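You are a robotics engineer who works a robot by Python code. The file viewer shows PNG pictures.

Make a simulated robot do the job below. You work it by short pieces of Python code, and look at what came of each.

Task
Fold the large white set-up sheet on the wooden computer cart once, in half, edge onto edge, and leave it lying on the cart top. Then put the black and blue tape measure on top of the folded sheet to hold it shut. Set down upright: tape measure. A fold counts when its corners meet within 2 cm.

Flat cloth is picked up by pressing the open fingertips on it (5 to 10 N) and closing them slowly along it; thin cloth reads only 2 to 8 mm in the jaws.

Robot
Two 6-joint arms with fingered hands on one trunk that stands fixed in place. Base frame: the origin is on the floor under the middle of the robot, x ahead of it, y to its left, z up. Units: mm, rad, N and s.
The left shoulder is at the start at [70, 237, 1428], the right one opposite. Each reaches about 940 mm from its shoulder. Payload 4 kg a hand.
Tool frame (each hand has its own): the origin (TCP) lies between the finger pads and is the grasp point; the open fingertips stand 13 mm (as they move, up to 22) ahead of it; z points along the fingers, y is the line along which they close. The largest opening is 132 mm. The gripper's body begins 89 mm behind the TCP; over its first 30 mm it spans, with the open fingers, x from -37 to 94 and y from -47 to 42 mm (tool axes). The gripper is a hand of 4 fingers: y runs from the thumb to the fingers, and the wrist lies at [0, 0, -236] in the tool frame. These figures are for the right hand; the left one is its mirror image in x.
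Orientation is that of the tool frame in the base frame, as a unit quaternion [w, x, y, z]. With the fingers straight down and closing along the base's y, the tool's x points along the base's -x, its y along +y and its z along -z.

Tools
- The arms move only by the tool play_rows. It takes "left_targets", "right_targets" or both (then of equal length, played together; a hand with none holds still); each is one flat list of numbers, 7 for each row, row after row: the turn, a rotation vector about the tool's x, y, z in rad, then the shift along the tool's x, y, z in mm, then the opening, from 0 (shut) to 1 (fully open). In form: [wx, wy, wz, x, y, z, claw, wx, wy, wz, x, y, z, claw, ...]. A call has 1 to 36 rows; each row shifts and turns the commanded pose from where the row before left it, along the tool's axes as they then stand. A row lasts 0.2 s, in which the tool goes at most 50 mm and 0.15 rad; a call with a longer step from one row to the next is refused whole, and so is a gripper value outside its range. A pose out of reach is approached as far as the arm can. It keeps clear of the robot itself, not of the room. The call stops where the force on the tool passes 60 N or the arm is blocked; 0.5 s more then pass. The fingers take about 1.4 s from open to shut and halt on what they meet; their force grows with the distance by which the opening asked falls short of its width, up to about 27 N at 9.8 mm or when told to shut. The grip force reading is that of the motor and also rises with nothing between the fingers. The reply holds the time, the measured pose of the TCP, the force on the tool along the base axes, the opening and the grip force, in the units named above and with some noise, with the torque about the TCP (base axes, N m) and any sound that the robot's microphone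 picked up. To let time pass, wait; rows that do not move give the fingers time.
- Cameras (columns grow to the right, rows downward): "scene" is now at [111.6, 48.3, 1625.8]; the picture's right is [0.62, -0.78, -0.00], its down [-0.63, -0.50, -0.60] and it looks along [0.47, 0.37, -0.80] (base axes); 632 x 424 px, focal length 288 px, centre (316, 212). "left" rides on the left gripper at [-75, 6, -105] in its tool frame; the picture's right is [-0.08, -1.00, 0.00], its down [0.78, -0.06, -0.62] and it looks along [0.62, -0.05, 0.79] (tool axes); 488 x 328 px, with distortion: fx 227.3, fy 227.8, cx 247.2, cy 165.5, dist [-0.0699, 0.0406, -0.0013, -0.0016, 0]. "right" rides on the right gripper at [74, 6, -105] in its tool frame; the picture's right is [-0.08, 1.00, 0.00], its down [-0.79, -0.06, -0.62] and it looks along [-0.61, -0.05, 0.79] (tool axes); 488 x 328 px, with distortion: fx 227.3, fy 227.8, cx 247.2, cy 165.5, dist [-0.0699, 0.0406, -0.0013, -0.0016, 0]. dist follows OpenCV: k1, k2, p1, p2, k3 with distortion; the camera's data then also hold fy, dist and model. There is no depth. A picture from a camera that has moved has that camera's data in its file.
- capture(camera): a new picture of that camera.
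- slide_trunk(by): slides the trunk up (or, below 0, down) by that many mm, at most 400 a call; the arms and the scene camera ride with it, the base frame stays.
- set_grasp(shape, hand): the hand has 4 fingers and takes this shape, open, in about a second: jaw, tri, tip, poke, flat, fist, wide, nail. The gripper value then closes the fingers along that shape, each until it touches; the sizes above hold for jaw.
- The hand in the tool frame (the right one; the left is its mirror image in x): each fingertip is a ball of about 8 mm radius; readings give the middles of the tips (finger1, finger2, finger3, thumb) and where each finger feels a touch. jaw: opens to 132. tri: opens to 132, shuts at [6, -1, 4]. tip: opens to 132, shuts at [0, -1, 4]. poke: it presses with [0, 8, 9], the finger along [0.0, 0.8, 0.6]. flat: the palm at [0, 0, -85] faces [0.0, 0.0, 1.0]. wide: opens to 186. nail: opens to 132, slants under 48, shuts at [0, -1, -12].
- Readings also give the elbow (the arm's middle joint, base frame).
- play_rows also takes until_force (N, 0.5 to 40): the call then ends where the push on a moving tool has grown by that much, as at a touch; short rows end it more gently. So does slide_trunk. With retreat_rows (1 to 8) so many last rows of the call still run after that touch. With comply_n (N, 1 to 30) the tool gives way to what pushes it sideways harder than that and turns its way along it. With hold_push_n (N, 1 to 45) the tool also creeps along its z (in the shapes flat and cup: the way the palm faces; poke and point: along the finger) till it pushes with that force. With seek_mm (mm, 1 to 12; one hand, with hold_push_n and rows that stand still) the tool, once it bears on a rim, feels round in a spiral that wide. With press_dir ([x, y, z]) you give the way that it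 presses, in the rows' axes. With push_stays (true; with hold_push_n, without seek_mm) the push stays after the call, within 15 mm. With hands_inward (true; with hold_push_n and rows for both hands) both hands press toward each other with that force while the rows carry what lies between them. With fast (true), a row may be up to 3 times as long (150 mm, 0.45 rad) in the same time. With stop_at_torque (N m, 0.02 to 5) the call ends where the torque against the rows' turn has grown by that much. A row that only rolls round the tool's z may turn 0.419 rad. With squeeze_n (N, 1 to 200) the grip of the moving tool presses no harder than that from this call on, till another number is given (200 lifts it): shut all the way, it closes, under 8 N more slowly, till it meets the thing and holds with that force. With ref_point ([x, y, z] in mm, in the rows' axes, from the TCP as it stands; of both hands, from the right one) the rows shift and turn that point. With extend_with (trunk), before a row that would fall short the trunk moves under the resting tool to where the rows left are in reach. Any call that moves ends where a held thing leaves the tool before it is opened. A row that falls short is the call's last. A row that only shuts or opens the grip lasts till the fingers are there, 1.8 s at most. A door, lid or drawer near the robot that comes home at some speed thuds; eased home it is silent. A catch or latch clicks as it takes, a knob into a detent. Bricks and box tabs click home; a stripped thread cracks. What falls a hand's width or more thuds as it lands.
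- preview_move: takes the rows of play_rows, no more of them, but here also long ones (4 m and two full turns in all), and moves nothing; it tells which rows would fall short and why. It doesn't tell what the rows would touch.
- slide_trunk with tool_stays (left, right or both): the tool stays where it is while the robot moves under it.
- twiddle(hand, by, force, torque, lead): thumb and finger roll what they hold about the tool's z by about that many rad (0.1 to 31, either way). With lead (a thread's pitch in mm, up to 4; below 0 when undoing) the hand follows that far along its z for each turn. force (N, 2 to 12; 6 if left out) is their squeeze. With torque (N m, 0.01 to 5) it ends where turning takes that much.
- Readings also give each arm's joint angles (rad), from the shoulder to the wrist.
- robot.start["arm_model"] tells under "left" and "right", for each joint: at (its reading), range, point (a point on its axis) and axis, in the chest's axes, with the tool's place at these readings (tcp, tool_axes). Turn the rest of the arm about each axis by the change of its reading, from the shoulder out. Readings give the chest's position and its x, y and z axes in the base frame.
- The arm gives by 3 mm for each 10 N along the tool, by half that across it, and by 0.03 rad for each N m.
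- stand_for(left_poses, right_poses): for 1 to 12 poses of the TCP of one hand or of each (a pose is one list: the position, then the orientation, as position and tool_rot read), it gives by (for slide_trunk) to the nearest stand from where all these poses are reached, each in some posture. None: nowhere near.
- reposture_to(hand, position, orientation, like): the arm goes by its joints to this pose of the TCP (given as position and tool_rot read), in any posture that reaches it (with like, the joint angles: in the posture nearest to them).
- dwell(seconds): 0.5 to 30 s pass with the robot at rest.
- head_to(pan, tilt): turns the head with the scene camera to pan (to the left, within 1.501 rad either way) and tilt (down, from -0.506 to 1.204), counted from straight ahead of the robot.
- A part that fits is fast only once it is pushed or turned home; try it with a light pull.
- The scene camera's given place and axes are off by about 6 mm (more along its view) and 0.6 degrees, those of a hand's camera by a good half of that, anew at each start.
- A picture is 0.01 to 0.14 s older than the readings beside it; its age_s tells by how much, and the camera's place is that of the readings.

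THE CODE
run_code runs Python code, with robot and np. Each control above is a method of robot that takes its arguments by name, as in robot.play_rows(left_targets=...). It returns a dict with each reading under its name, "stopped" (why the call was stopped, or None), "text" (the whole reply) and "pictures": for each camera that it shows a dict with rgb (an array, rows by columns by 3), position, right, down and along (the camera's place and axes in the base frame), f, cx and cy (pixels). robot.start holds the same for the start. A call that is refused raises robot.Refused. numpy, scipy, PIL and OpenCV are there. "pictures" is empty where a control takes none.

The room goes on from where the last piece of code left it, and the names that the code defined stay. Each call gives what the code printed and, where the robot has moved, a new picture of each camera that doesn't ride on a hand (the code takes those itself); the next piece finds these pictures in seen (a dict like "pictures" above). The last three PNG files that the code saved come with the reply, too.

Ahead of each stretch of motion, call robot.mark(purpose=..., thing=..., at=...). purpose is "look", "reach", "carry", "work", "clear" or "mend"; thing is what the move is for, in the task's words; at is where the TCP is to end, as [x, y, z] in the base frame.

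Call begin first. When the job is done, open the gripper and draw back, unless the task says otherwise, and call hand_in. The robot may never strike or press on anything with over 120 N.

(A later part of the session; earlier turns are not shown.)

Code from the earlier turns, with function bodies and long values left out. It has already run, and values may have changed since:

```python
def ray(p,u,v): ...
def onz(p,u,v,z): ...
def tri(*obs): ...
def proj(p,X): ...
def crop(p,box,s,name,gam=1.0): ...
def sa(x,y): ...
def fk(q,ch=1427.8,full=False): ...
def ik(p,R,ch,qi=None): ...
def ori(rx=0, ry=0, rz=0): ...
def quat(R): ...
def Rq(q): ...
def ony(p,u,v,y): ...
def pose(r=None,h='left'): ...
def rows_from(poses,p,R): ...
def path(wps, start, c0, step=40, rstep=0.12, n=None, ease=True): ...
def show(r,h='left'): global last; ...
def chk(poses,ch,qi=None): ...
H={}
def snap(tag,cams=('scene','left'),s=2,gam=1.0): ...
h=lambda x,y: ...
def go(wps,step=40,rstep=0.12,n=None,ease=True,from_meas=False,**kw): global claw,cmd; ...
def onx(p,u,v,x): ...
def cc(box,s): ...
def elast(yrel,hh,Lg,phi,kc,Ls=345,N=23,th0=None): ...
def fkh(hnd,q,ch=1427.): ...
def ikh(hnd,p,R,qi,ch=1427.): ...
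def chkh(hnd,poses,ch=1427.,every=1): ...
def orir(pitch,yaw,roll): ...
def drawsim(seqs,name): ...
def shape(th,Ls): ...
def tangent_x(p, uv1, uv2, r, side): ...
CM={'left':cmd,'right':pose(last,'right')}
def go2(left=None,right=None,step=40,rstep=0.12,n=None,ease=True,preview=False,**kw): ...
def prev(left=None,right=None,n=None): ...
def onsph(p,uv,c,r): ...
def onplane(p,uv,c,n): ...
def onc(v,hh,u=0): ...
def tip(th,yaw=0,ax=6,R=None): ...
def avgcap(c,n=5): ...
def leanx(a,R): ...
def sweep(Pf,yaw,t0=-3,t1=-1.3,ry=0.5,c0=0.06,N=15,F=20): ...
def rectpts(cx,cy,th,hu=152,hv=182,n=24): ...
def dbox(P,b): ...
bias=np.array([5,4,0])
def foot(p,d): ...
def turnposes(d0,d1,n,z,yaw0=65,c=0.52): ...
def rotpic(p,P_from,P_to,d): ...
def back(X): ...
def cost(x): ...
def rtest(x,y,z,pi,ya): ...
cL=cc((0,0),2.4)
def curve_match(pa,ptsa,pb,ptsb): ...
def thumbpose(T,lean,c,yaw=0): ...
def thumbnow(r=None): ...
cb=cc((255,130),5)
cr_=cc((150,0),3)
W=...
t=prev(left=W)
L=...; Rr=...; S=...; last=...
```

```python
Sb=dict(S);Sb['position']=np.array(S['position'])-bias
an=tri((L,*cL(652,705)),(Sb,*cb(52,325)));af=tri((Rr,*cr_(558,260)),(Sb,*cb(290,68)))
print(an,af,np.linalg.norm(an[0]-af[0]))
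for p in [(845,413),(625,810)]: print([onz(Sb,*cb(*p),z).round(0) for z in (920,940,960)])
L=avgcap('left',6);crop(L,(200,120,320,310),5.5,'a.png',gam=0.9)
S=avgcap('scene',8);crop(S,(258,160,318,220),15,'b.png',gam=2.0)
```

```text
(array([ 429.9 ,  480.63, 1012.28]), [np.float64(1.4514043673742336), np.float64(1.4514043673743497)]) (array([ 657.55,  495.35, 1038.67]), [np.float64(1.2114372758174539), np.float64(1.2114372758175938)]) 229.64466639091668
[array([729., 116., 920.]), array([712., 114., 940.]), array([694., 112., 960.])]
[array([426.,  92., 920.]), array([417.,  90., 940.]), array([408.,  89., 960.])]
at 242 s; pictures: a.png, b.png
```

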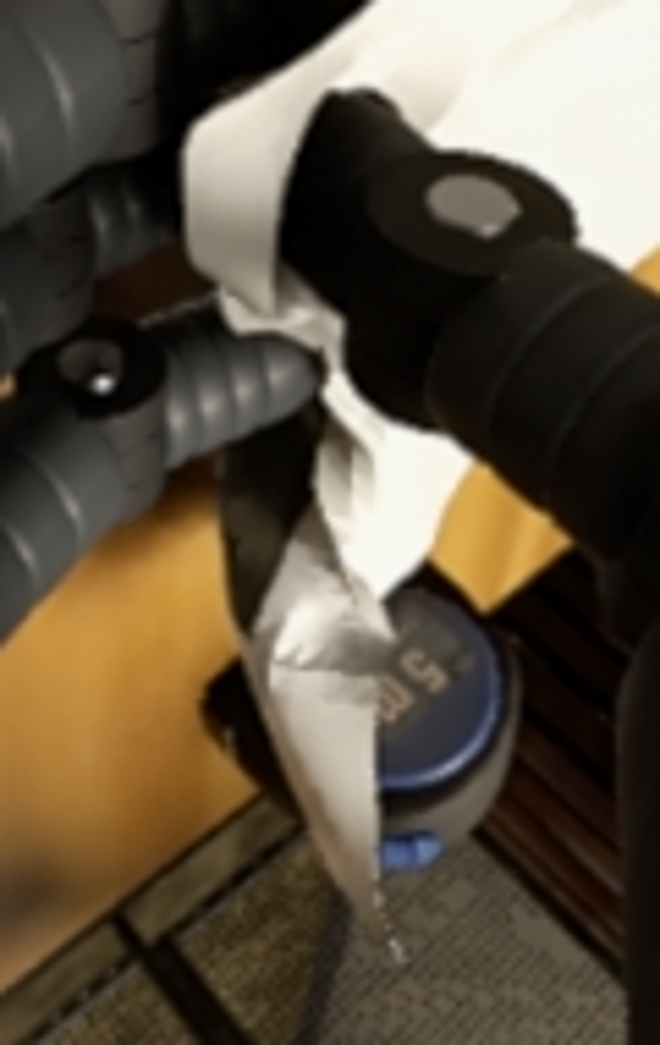

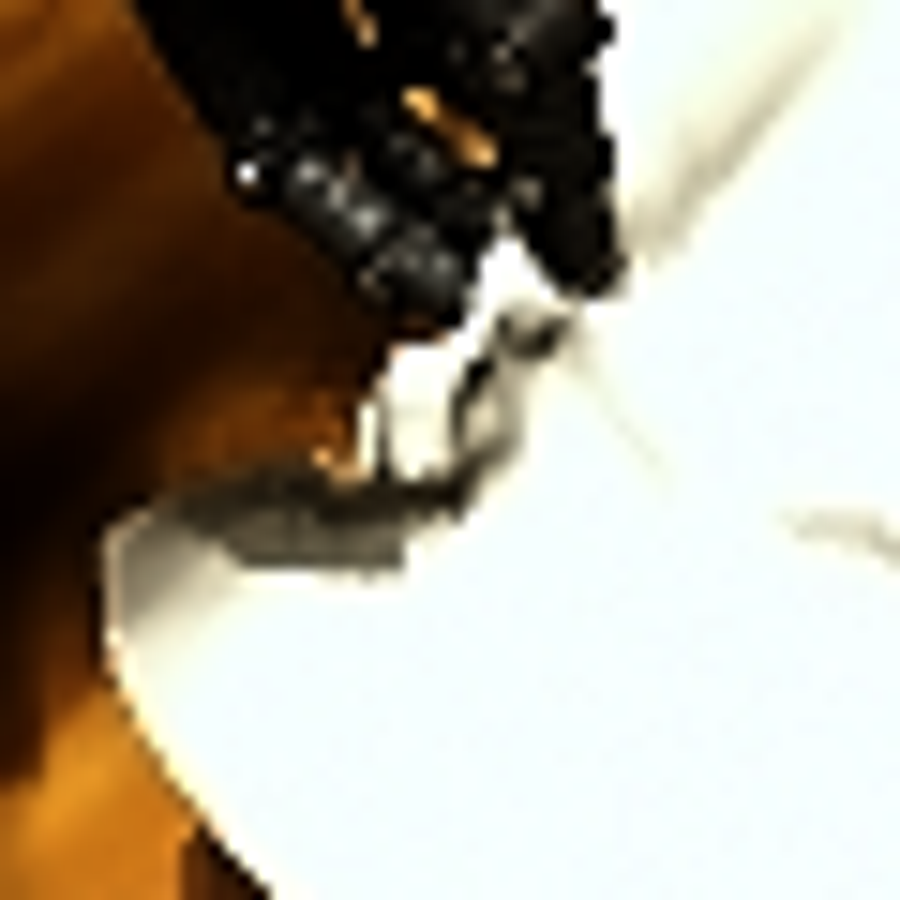

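```python
CM['left']=pose(last,'left')
W=[(np.array([562,484,958.]),ori(-40,0,0),0.0),(np.array([562,487,957.]),ori(-38,0,0),0.25),(np.array([556,505,985.]),ori(-28,0,0),0.5),(np.array([535,500,1030.]),ori(-15,0,0),0.6)]
print(prev(left=W))
robot.mark(purpose='mend',thing='set-up sheet',at=[535,500,1030])
last=go2(left=W[:1],n=3)
last=go2(left=W[1:],step=13,rstep=0.08)
L=avgcap('left',4);H['c2_20l']=L;crop(L,(0,0,488,328),2.4,'left.png',gam=1.0)
S=avgcap('scene',6);H['c2_20s']=S;crop(S,(255,130,445,310),5,'b.png',gam=2.0)
Rr=avgcap('right',3);H['c2_20r']=Rr;crop(Rr,(150,0,488,250),3,'right.png',gam=1.8)
```

```text
4 rows: every row is in reach
t 242.9 stopped None
  position [560.2, 485.8, 958.2]
  tool_rot [0.001, 0.0, 0.941, -0.338]
  wrist_force [-0.3, 0.3, -0.2]
  wrist_torque [0.01, 0.02, 0.01]
  finger_gap 0.0
  grip_force 11.8
  fingertips [[-22.7, -2.0, 3.2], [-0.1, 8.9, 7.3], [22.7, -1.6, 3.3], [-0.2, -7.4, 2.9]]
  joint angles [0.733, 0.634, 0.0, 0.517, 1.049, -1.752, 1.016]
  chest [-1.5, -0.6, 1427.6]
  > left joints allow a turn about the tool's z of: [4.014, -1.92]
t 245.5 stopped None
  position [533.3, 498.8, 1031.8]
  tool_rot [0.003, 0.001, 0.992, -0.127]
  wrist_force [-0.2, -0.1, 0.5]
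  wrist_torque [-0.01, -0.01, -0.02]
  finger_gap 77.1
  grip_force 0.3
  fingertips [[-22.7, 46.6, 4.6], [0.6, 46.4, 4.8], [22.9, 47.2, 5.8], [-0.1, -48.5, 3.6]]
  joint angles [0.415, 0.759, 0.0, 1.339, 0.967, -1.841, 1.471]
  chest [-1.1, -0.5, 1427.6]
  > left joints allow a turn about the tool's z of: [4.363, -1.396]
at 246 s; pictures: scene, left.png, b.png, right.png
```

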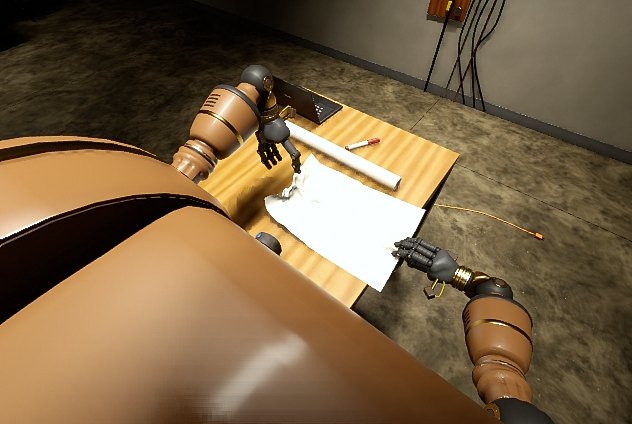

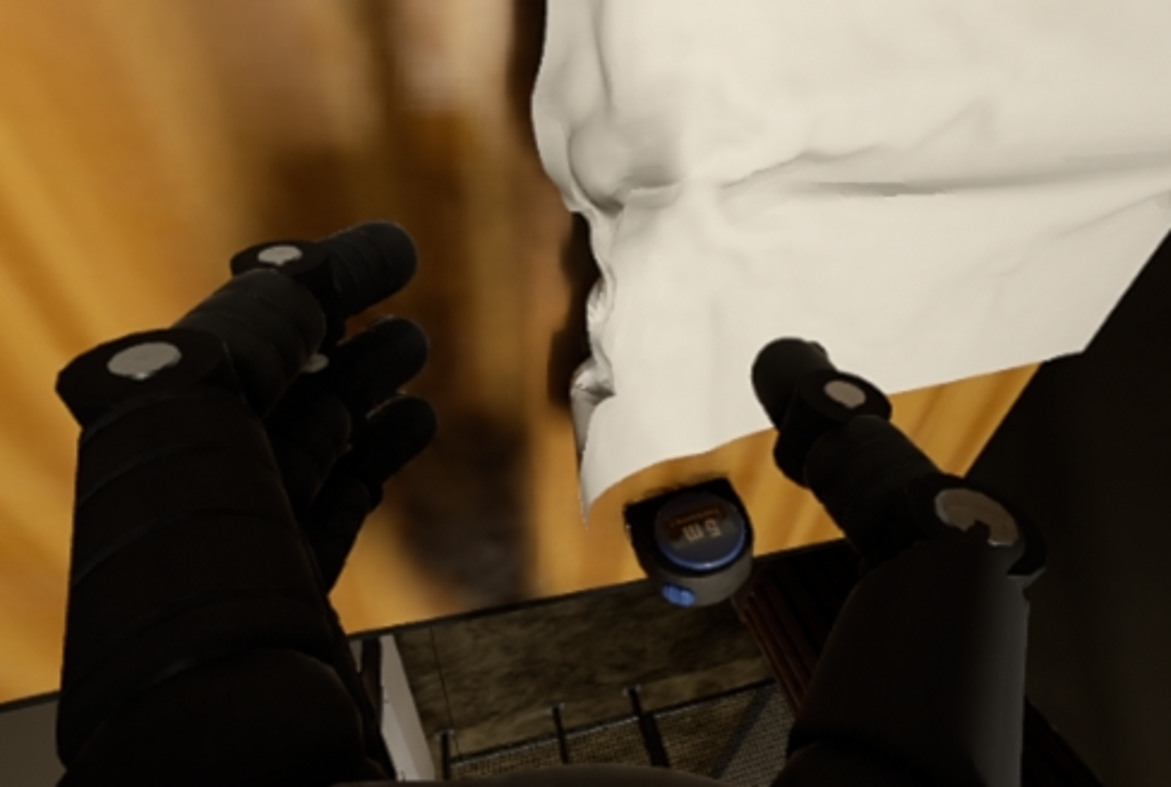

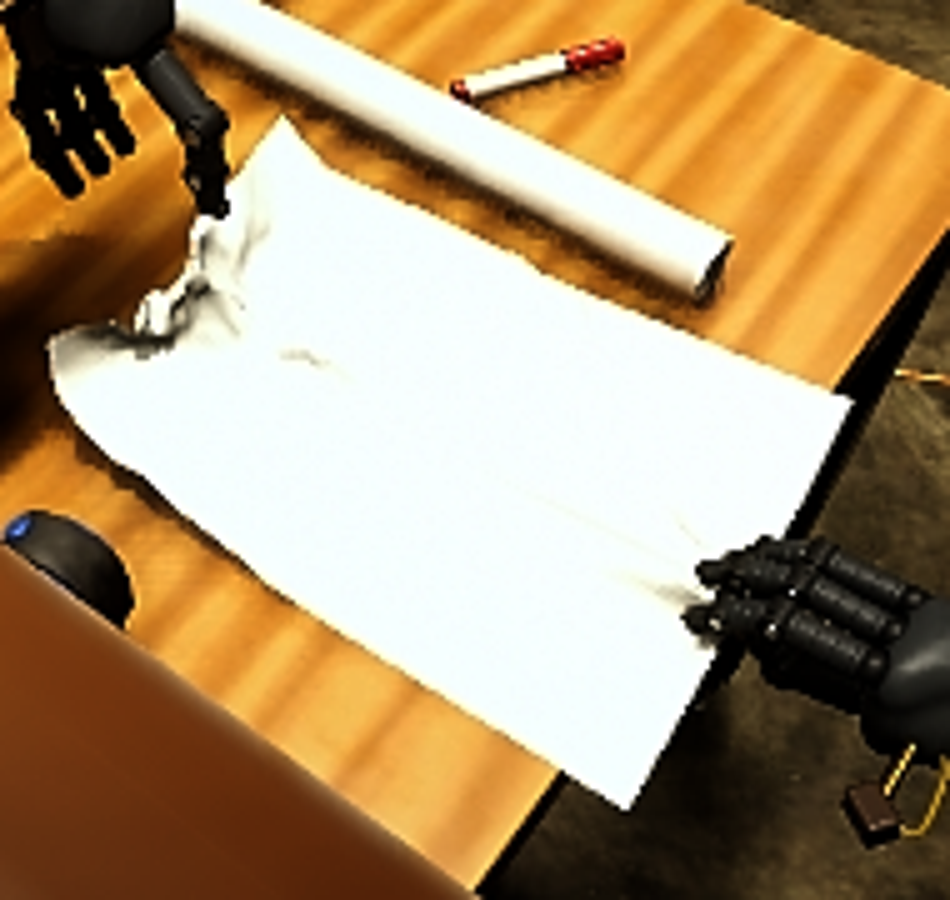

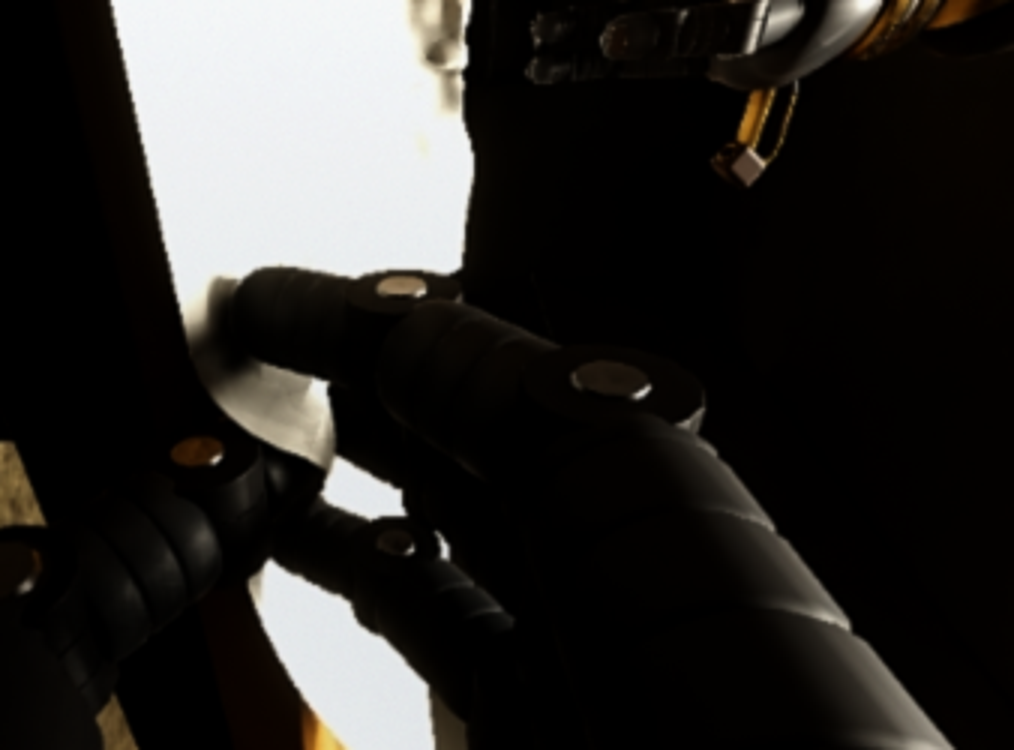

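```python
Sb=dict(S);Sb['position']=np.array(S['position'])-bias
an=tri((L,*cL(587,523)),(Sb,*cb(50,338)));af=tri((Rr,*cr_(463,272)),(Sb,*cb(284,115)))
print(an,af,np.linalg.norm(an[0]-af[0]))
print('t2',tri((L,*cL(613,393)),(Sb,*cb(150,345))))
print('lip',tri((L,*cL(592,305)),(Sb,*cb(165,295))))
print('n',tri((L,*cL(582,212)),(Sb,*cb(188,272))))
print('g',tri((L,*cL(533,110)),(Sb,*cb(200,220))))
crop(L,(200,30,300,230),5.2,'a.png',gam=1.5)
crop(S,(258,160,318,220),15,'b.png',gam=2.0)
```

```text
(array([431.5 , 486.57, 994.47]), [np.float64(2.636212517347278), np.float64(2.636212517347556)]) (array([674.05, 516.3 , 976.92]), [np.float64(2.0933050236276665), np.float64(2.0933050236277047)]) 245.0041147960472
t2 (array([477.89, 465.15, 962.84]), [np.float64(4.737771804825187), np.float64(4.737771804825172)])
lip (array([515.65, 480.6 , 962.77]), [np.float64(0.022591265890427096), np.float64(0.022591265890567355)])
n (array([545.31, 485.83, 954.87]), [np.float64(1.9989532046212222), np.float64(1.998953204621108)])
g (array([578.03, 503.97, 963.88]), [np.float64(1.65279432335814), np.float64(1.6527943233581854)])
at 246 s; pictures: a.png, b.png
```

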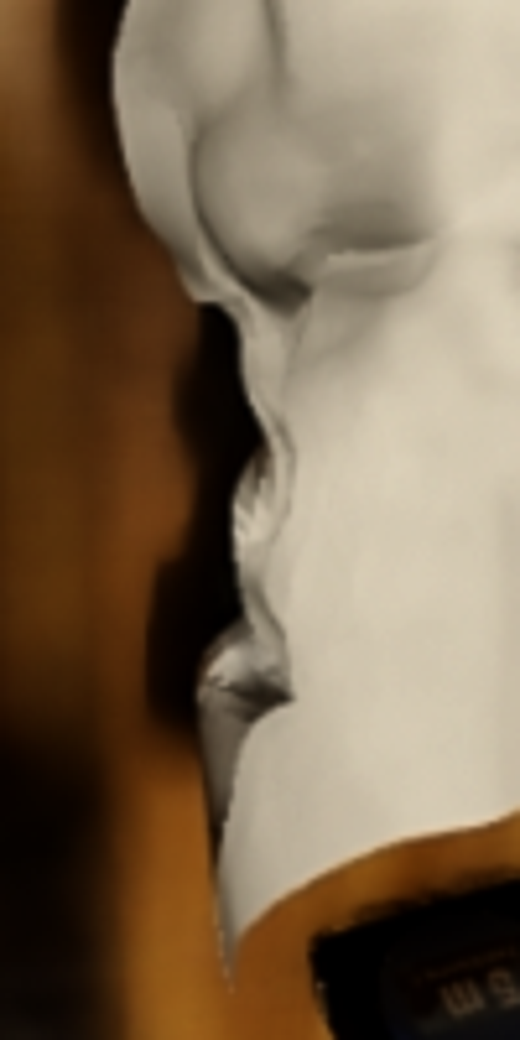

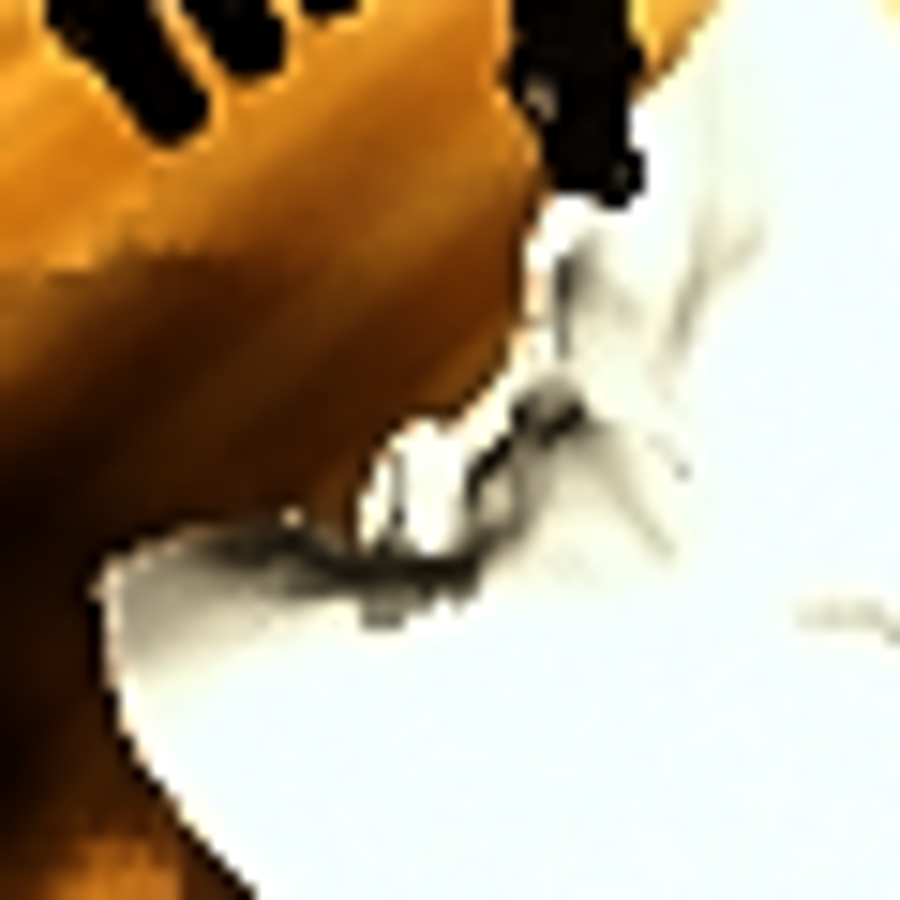

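```python
CM['left']=pose(last,'left')
W=[(np.array([495,478,1005.]),ori(8,0,3),0.58),(np.array([481,474,975.]),ori(20,0,4),0.52),(np.array([480,476,957.]),ori(20,0,4),0.45)]
print(prev(left=W))
robot.mark(purpose='mend',thing='set-up sheet',at=[480,478,955])
last=go2(left=W,step=18,rstep=0.11)
L=avgcap('left',3);H['c2_21l']=L;crop(L,(0,0,488,328),2.4,'left.png',gam=1.0);print(thumbnow())
S=avgcap('scene',4);H['c2_21s']=S;crop(S,(255,130,445,310),5,'b.png',gam=2.0)
```

```text
5 rows: every row is in reach
t 247.8 stopped None
  position [481.6, 475.8, 955.7]
  tool_rot [-0.01, -0.031, 0.984, 0.173]
  wrist_force [0.2, 0.3, 0.2]
  wrist_torque [-0.03, 0.0, 0.0]
  finger_gap 59.3
  grip_force 0.0
  fingertips [[-22.9, 38.0, 5.1], [0.0, 37.4, 4.4], [23.2, 38.4, 5.1], [0.0, -39.3, 4.1]]
  joint angles [0.157, 0.469, 0.0, 1.691, 0.119, -1.869, 1.59]
  chest [-1.2, -0.7, 1427.6]
  > left joints allow a turn about the tool's z of: [4.538, -1.396]
[483.74 440.32 938.43]
at 248 s; pictures: scene, left.png, b.png
```

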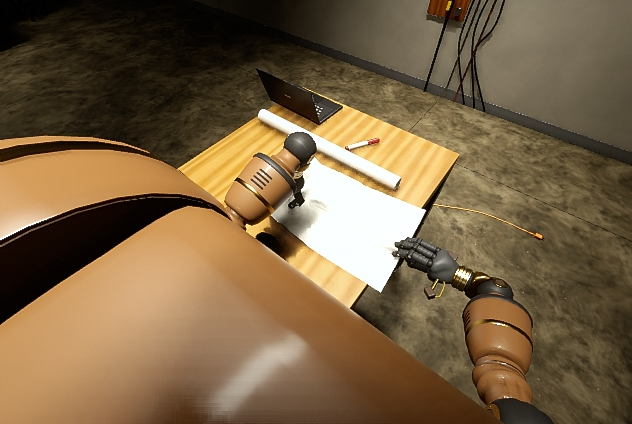

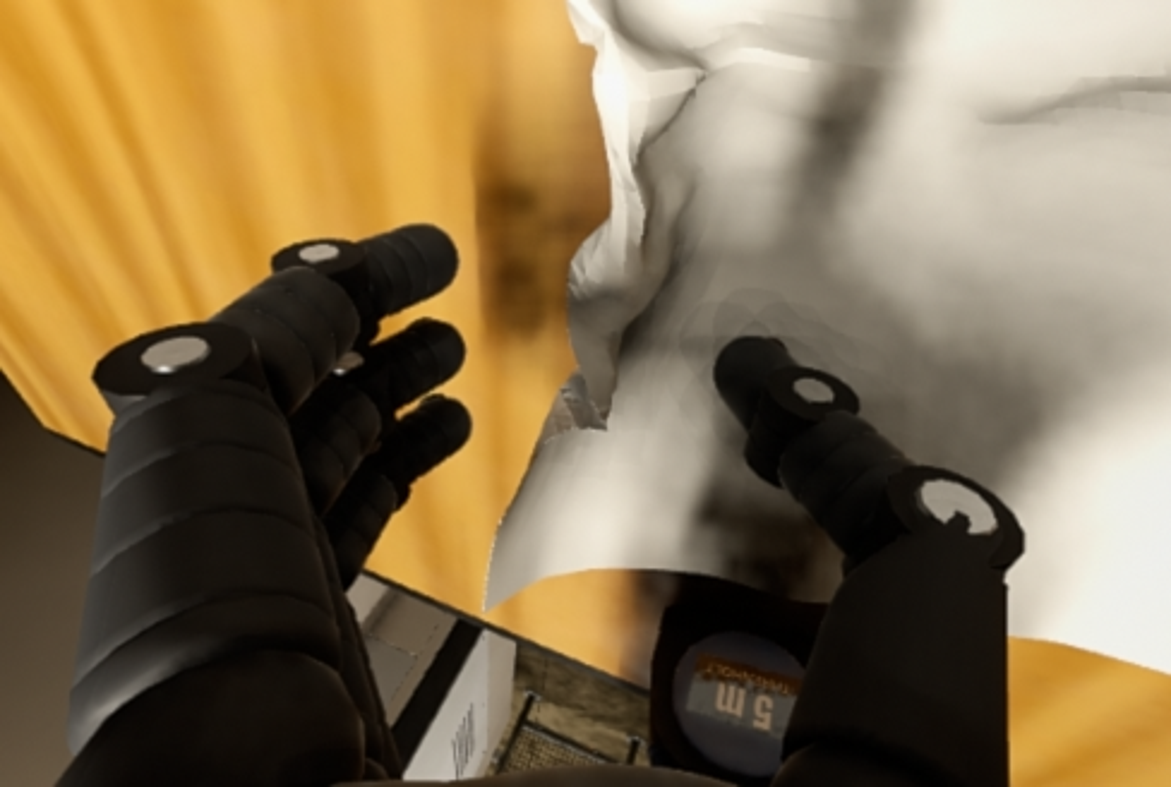

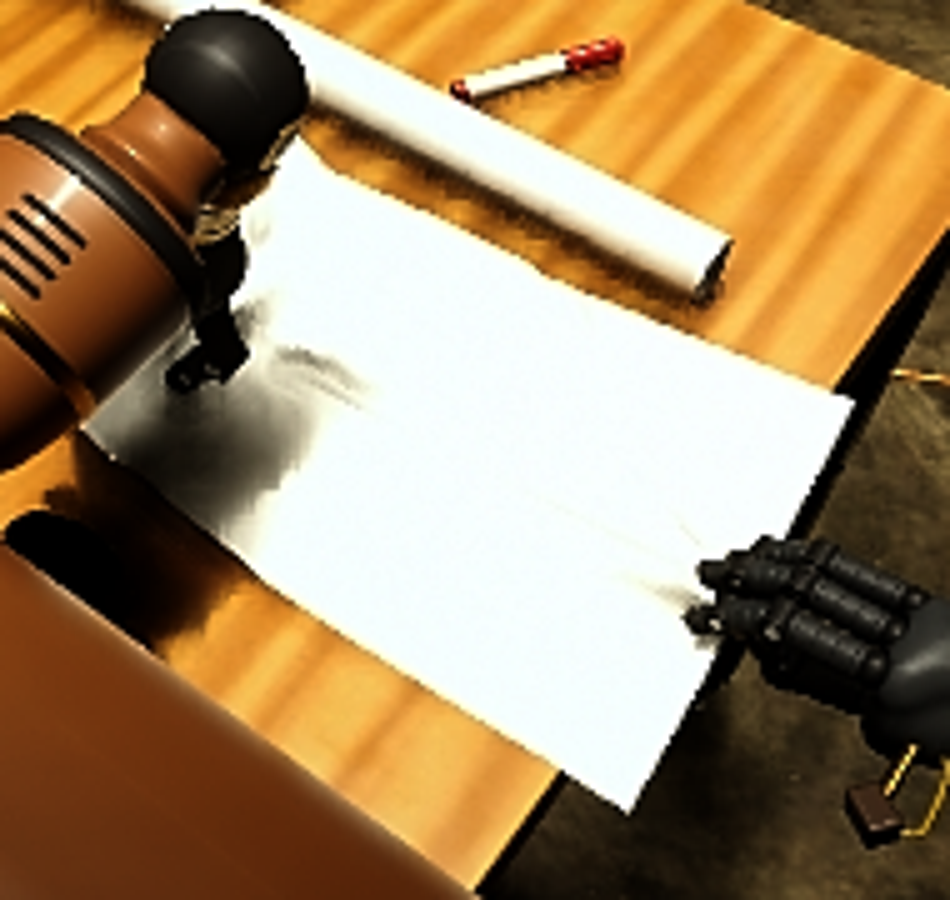

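```python
for pt in [(605,428),(580,375),(625,325),(572,290),(545,435),(487,610)]: print(pt,[onz(L,*cL(*pt),z).round(0) for z in (935,945,955,965)])
print(tri((L,*cL(605,428)),(H['c2_20l'],*cL(613,393))))
```

```text
(605, 428) [array([447., 475., 935.]), array([456., 473., 945.]), array([465., 471., 955.]), array([475., 469., 965.])]
(580, 375) [array([463., 485., 935.]), array([471., 482., 945.]), array([479., 479., 955.]), array([487., 476., 965.])]
(625, 325) [array([484., 475., 935.]), array([490., 473., 945.]), array([496., 471., 955.]), array([502., 469., 965.])]
(572, 290) [array([489., 491., 935.]), array([495., 487., 945.]), array([501., 484., 955.]), array([506., 481., 965.])]
(545, 435) [array([435., 494., 935.]), array([445., 490., 945.]), array([456., 487., 955.]), array([466., 483., 965.])]
(487, 610) [array([307., 514., 935.]), array([328., 509., 945.]), array([349., 503., 955.]), array([370., 498., 965.])]
(array([474.76, 468.86, 964.24]), [np.float64(0.6733292477937874), np.float64(0.6733292477936499)])
at 248 s; pictures: none, as the robot has not moved
```

```python
CM['left']=pose(last,'left')
W=[thumbpose((478,460,941),18,0.3,5),thumbpose((476,472,944),12,0.0,6)]
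last=go2(left=W,n=7,squeeze_n=12)
last=robot.play_rows(left_targets=[0,0,0,0,0,0,0.0]*4);show(last)
L=robot.capture(camera='left')['pictures']['left'];crop(L,(0,0,488,328),2.0,'a.png',gam=1.0)
W=[(np.array([476,484,972.]),ori(-20,0,7),0.0),(np.array([477,484,1010.]),ori(-50,0,9),0.0),(np.array([474,502,1025.]),ori(-62,0,10),0.0)]
print(prev(left=W))
```

```text
t 249.7 stopped None
  position [474.6, 481.0, 951.1]
  tool_rot [-0.003, -0.053, 0.993, 0.106]
  wrist_force [0.3, 0.2, 0.2]
  wrist_torque [-0.03, -0.02, -0.02]
  finger_gap 5.9
  grip_force 0.0
  fingertips [[-23.0, 9.8, 5.8], [-0.2, 10.5, 5.6], [22.4, 11.2, 5.1], [0.2, -13.8, 2.5]]
  joint angles [0.126, 0.583, 0.0, 1.681, 0.377, -1.812, 1.691]
  chest [-1.2, -0.7, 1427.6]
  > left joints allow a turn about the tool's z of: [4.712, -1.222]
t 250.9 stopped None
  position [474.5, 481.1, 951.1]
  tool_rot [-0.003, -0.053, 0.993, 0.106]
  wrist_force [-0.8, -1.5, 0.4]
  wrist_torque [-0.01, -0.02, 0.0]
  finger_gap 0.0
  grip_force 12.0
  fingertips [[-22.4, -4.4, 2.9], [-0.2, 6.7, 7.4], [22.8, -2.7, 3.5], [0.4, -7.9, 3.4]]
  joint angles [0.126, 0.583, 0.0, 1.681, 0.377, -1.812, 1.691]
  chest [-1.1, -0.6, 1427.6]
  > left joints allow a turn about the tool's z of: [4.712, -1.222]
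10 rows: every row is in reach
at 251 s; pictures: scene, a.png
```

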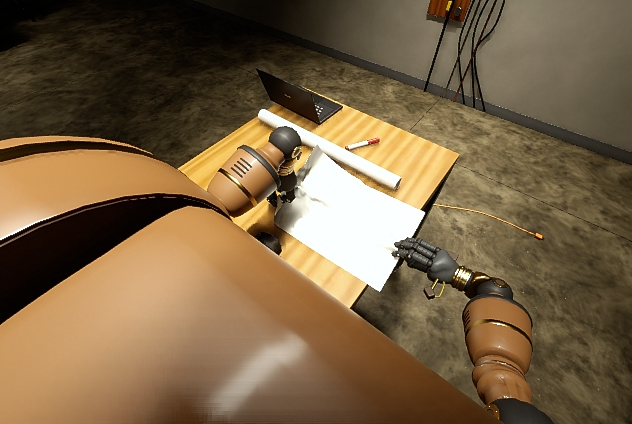

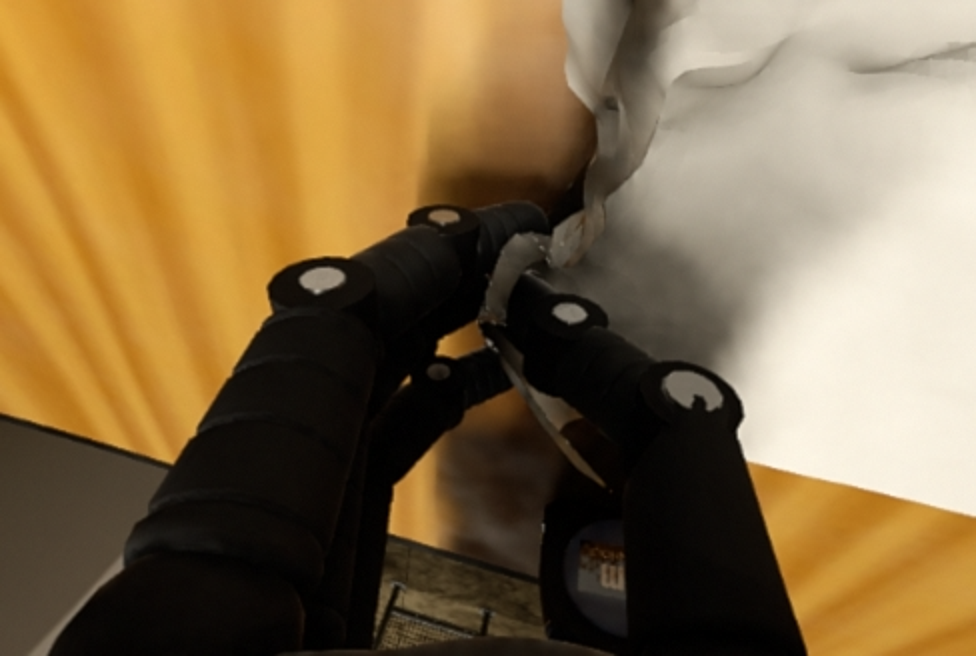

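```python
A0=np.array([562,120,925.])
def radial(r,phi,az=13):
    a=np.radians(az);f=np.radians(phi);return A0+r*np.array([-np.sin(a)*np.cos(f),np.cos(a)*np.cos(f),np.sin(f)])
print(np.linalg.norm(CM['left'][0]-A0))
W=[(radial(374,7),ori(-18,0,8),0.0),(radial(378,16),ori(-48,0,10),0.0),(radial(380,26),ori(-70,0,11),0.0)]
W2=[(radial(402,26),ori(-70,0,11),0.0)]
t=prev(left=W+W2);print(t,[w[0].round(0) for w in W+W2])
if 'every row' in t:
    robot.mark(purpose='mend',thing='set-up sheet',at=list(W2[0][0].round(0)))
    last=go2(left=W+W2,n=20,until_force=4.5)
    show(last,'right');print(np.linalg.norm(pose(last,'left')[0]-A0))
    L=avgcap('left',2);H['c2_22l']=L;crop(L,(0,0,488,328),2.4,'left.png',gam=1.0)
    S=avgcap('scene',4);H['c2_22s']=S;crop(S,(235,110,445,310),4.5,'b.png',gam=2.0)
    Rr=avgcap('right',3);H['c2_22r']=Rr;crop(Rr,(150,0,488,250),3,'right.png',gam=1.8)
```

```text
371.5734675665796
11 rows: every row is in reach [array([478., 482., 971.]), array([ 480.,  474., 1029.]), array([ 485.,  453., 1092.]), array([ 481.,  472., 1101.])]
t 259.2 stopped stopped in row 20 (left hand): the force on the tool changed by as much as was asked; the commanded pose now lies on the row's line, as far along as the tool got
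  position [479.3, 463.1, 1098.8]
  tool_rot [0.059, -0.078, 0.816, -0.57]
  wrist_force [0.5, -3.1, -1.1]
  wrist_torque [0.02, 0.01, -0.07]
  finger_gap 0.0
  grip_force 11.7
  fingertips [[-23.0, -5.0, 2.4], [0.1, 8.0, 8.1], [22.3, -3.8, 1.4], [-0.7, -7.6, 3.3]]
  joint angles [0.15, 0.977, 0.0, 1.119, 2.171, -1.696, 1.403]
  chest [-1.6, -0.9, 1427.6]
  > left joints allow a turn about the tool's z of: [4.363, -1.571]
  > stopped in row 20 (left hand): the force on the tool changed by as much as was asked; the commanded pose now lies on the row's line, as far along as the tool got
t 259.2 stopped stopped in row 20 (left hand): the force on the tool changed by as much as was asked; the commanded pose now lies on the row's line, as far along as the tool got
  position [560.8, 115.0, 927.9]
  tool_rot [0.0, 0.001, 0.764, 0.645]
  wrist_force [-0.4, 2.4, 1.5]
  wrist_torque [0.06, 0.01, 0.0]
  finger_gap 0.1
  grip_force 7.3
  fingertips [[23.0, -2.4, 3.2], [0.7, 9.4, 9.1], [-22.7, -3.3, 4.3], [-0.6, -4.9, 2.7]]
  joint angles [0.49, -0.185, 0.0, 0.663, 1.297, -1.36, -1.95]
  chest [-1.6, -0.9, 1427.6]
  > left joints allow a turn about the tool's z of: [4.363, -1.571]
  > stopped in row 20 (left hand): the force on the tool changed by as much as was asked; the commanded pose now lies on the row's line, as far along as the tool got
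393.3997203862758
at 260 s; pictures: scene, left.png, b.png, right.png
```

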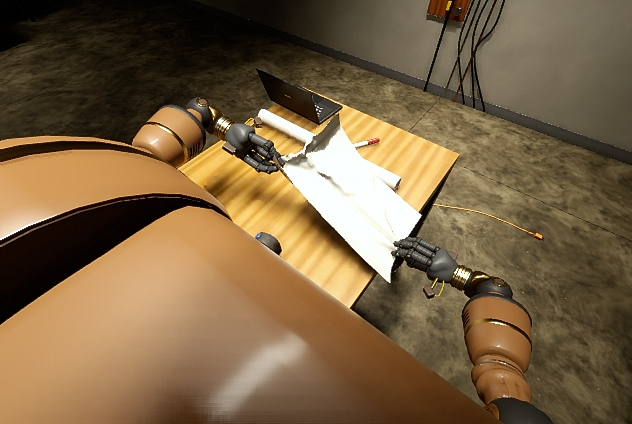

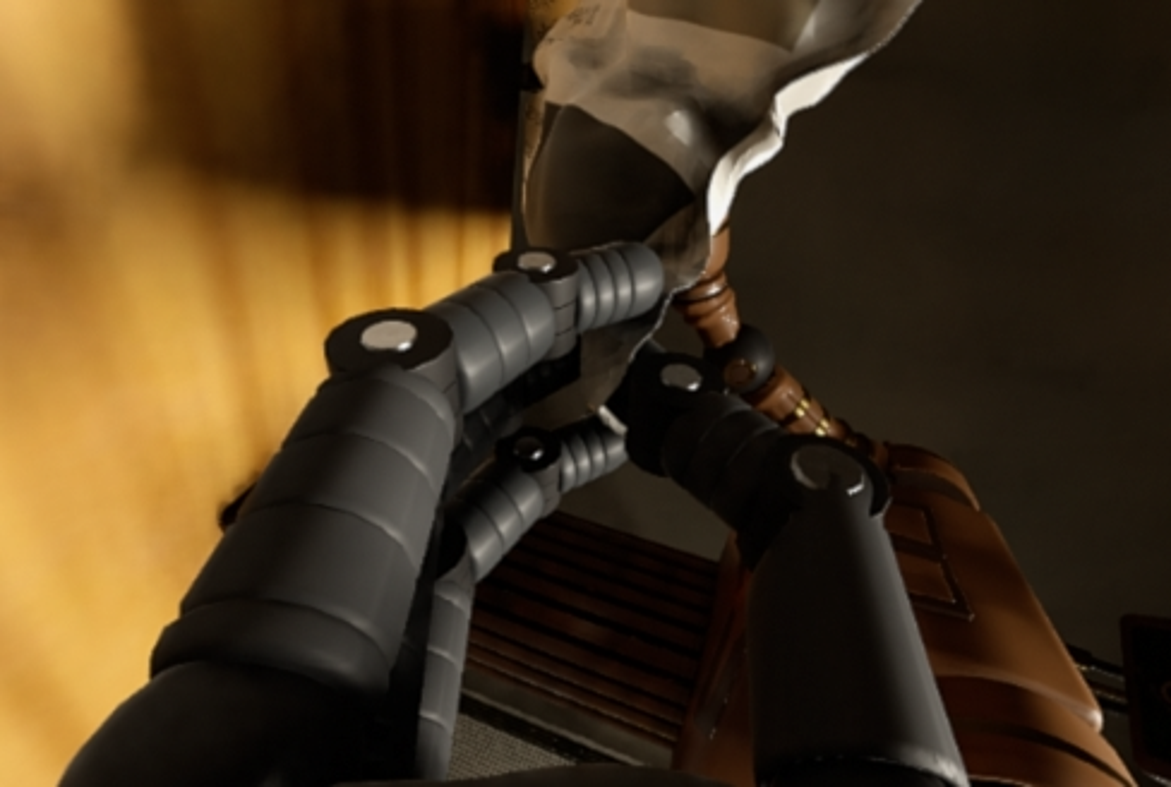

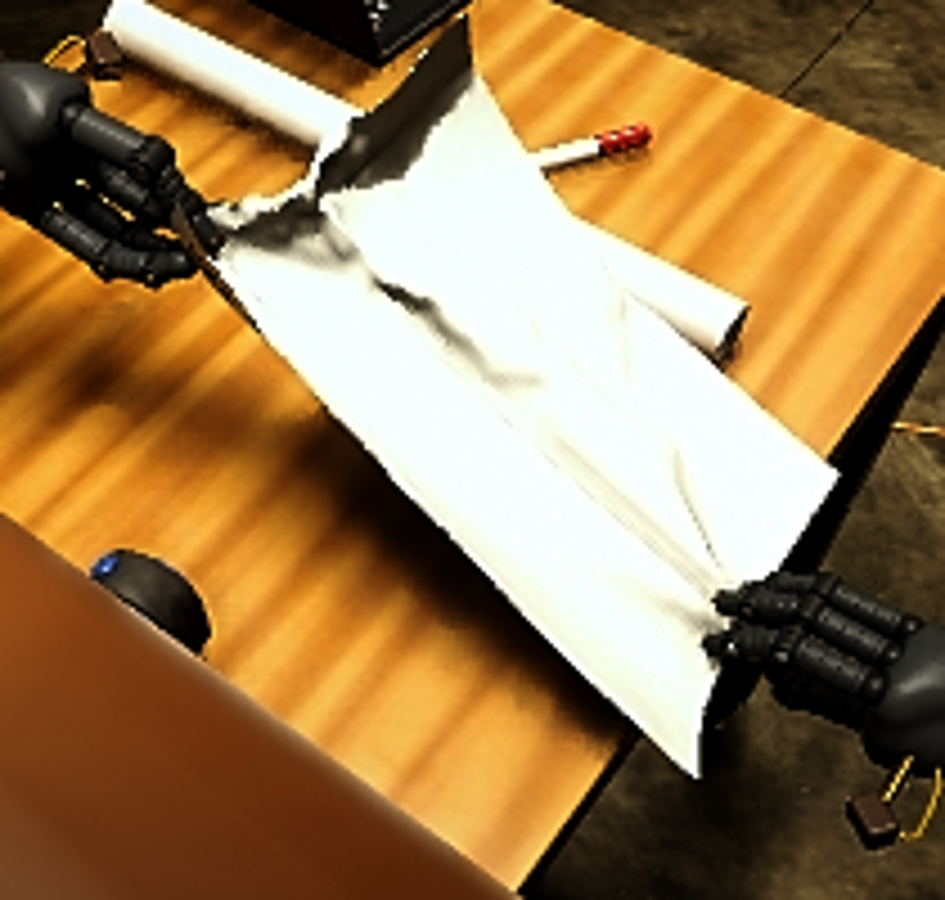

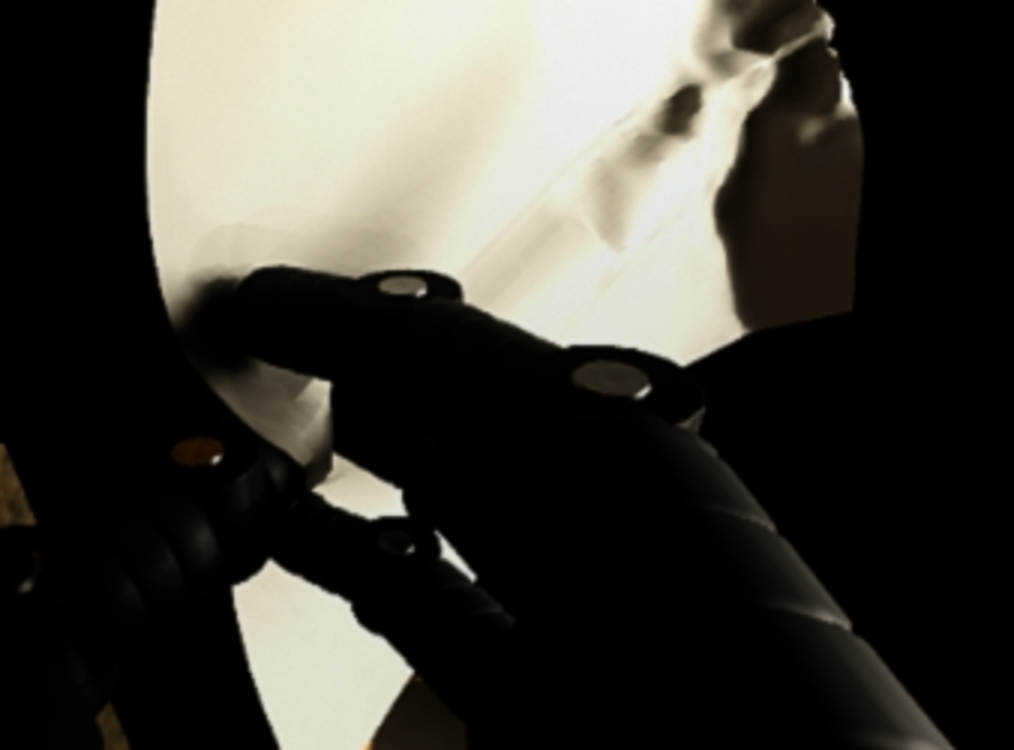

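```python
CM['left']=pose(last,'left')
W=[(radial(384,20),ori(-66,0,11),0.0),(radial(384,5,12),ori(-52,0,10),0.0)]
W2=[(radial(387,5,12),ori(-50,0,10),0.25),(radial(415,9,11),ori(-38,0,8),0.5),(np.array([520,520,1035.]),ori(-18,0,4),0.6)]
print(prev(left=W+W2),[w[0].round(0) for w in W+W2])
robot.mark(purpose='mend',thing='set-up sheet',at=[520,520,1035])
last=go2(left=W,step=25)
last=go2(left=W2,step=14,rstep=0.08)
L=avgcap('left',4);H['c2_23l']=L;crop(L,(0,0,488,328),2.4,'left.png',gam=1.0)
S=avgcap('scene',6);H['c2_23s']=S;crop(S,(255,130,445,310),5,'b.png',gam=2.0)
Rr=avgcap('right',3);H['c2_23r']=Rr;crop(Rr,(150,0,488,250),3,'right.png',gam=1.8)
```

```text
8 rows: every row is in reach [array([ 481.,  472., 1056.]), array([482., 494., 958.]), array([482., 497., 959.]), array([484., 522., 990.]), array([ 520.,  520., 1035.])]
t 261.8 stopped None
  position [483.1, 493.0, 958.0]
  tool_rot [0.038, -0.08, 0.894, -0.44]
  wrist_force [-1.3, -0.3, 0.2]
  wrist_torque [-0.01, 0.03, -0.04]
  finger_gap 0.0
  grip_force 12.5
  fingertips [[-22.6, -6.0, 2.3], [0.1, 8.0, 8.1], [22.3, -3.8, 1.4], [-0.7, -7.6, 3.3]]
  joint angles [0.312, 0.805, 0.0, 0.827, 1.628, -1.702, 1.182]
  chest [1.3, 0.0, 1427.1]
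  > left joints allow a turn about the tool's z of: [4.189, -1.745]
t 264.5 stopped None
  position [521.6, 520.7, 1034.0]
  tool_rot [0.003, -0.035, 0.987, -0.16]
  wrist_force [-0.6, -0.3, 1.2]
  wrist_torque [-0.01, -0.02, -0.02]
  finger_gap 77.5
  grip_force 0.1
  fingertips [[-23.1, 47.3, 5.2], [0.0, 46.4, 4.8], [23.6, 46.8, 5.2], [-0.6, -48.0, 3.5]]
  joint angles [0.386, 0.836, 0.0, 1.292, 1.101, -1.799, 1.499]
  chest [0.9, 0.1, 1427.1]
  > left joints allow a turn about the tool's z of: [4.363, -1.396]
at 264 s; pictures: scene, left.png, b.png, right.png
```

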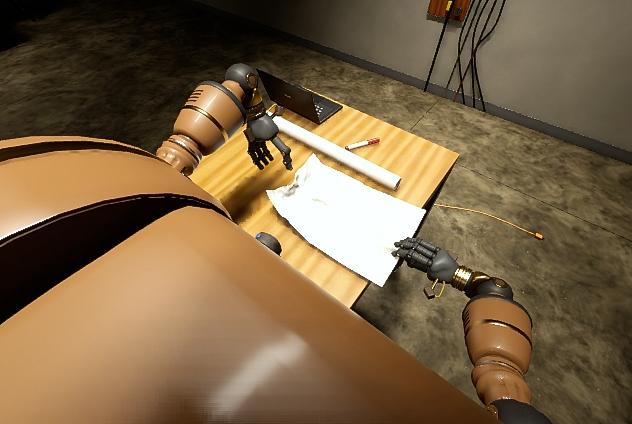

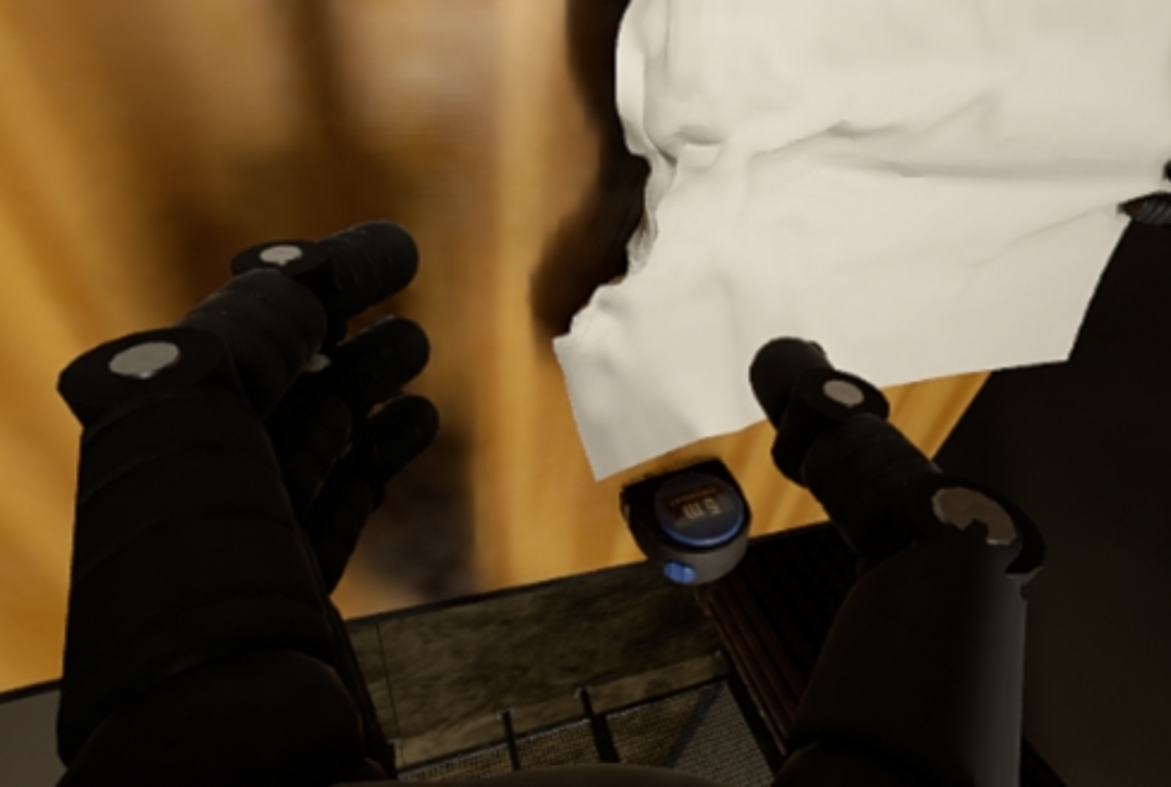

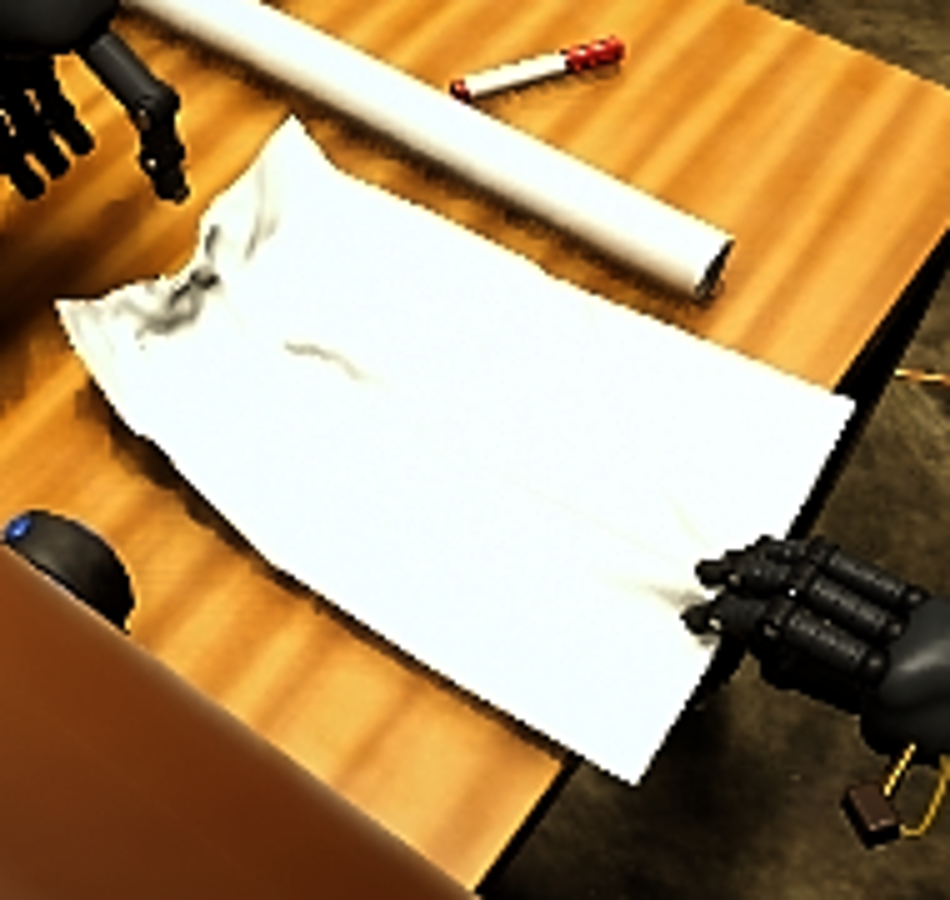

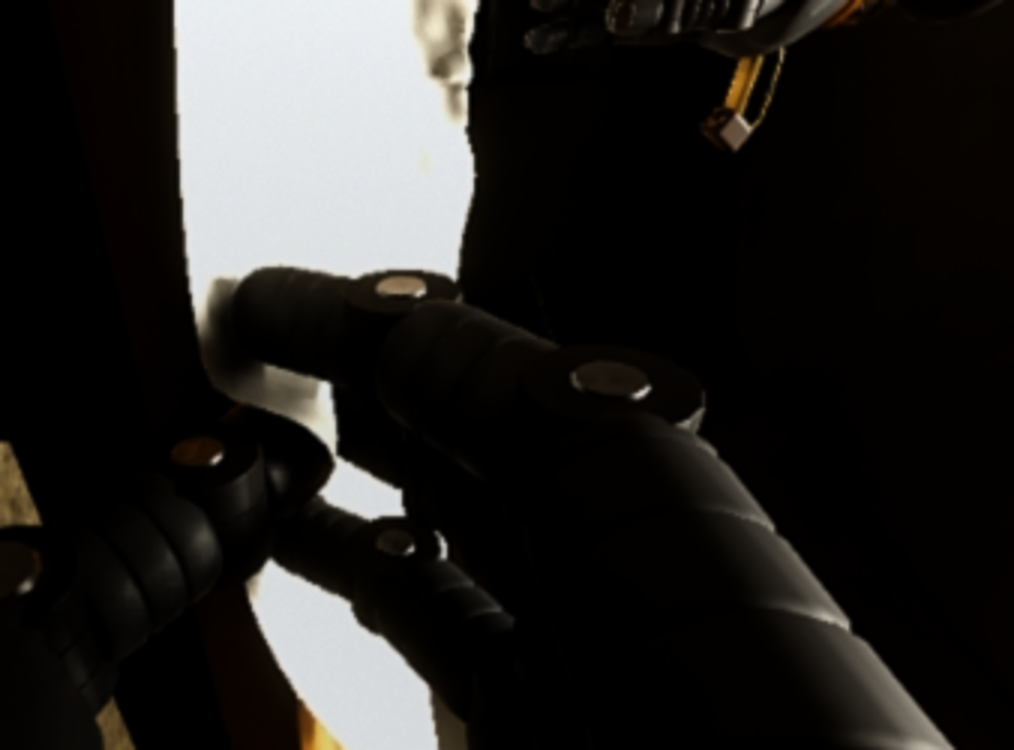

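```python
Sb=dict(S);Sb['position']=np.array(S['position'])-bias
an=tri((L,*cL(598,481)),(Sb,*cb(56,302)));af=tri((Rr,*cr_(458,274)),(Sb,*cb(292,114)))
print(an,af,np.linalg.norm(an[0]-af[0]))
curve_match(L,[cL(553,342),cL(595,292),cL(628,268),cL(645,200),cL(638,155),cL(616,80),cL(630,0)],Sb,[cb(56,302),cb(100,300),cb(120,287),cb(170,275),cb(193,258),cb(202,218),cb(235,178),cb(292,114)])
print('Bn',tri((L,*cL(1068,360)),(Sb,*cb(637,785))))
for p in [(855,402)]: print([onz(Sb,*cb(*p),z).round(0) for z in (920,940,960)])
crop(L,(210,0,330,210),5,'a.png',gam=2.2)
```

```text
(array([ 448.82,  498.79, 1002.43]), [np.float64(1.3239276061013927), np.float64(1.3239276061015126)]) (array([677.33, 514.4 , 974.38]), [np.float64(4.575936686085918), np.float64(4.575936686086012)]) 230.75566153337584
[487. 508. 964.] 0.2 14
[510. 497. 968.] 0.0 35
[520. 487. 971.] 0.4 41
[542. 484. 968.] 0.2 56
[556. 490. 969.] 0.1 65
[577. 501. 971.] 0.4 76
[595. 502. 974.] 0.0 83
Bn (array([432.18,  93.38, 936.45]), [np.float64(1.5594169936872568), np.float64(1.5594169936872735)])
[array([741., 116., 920.]), array([723., 114., 940.]), array([705., 112., 960.])]
at 264 s; pictures: a.png
```

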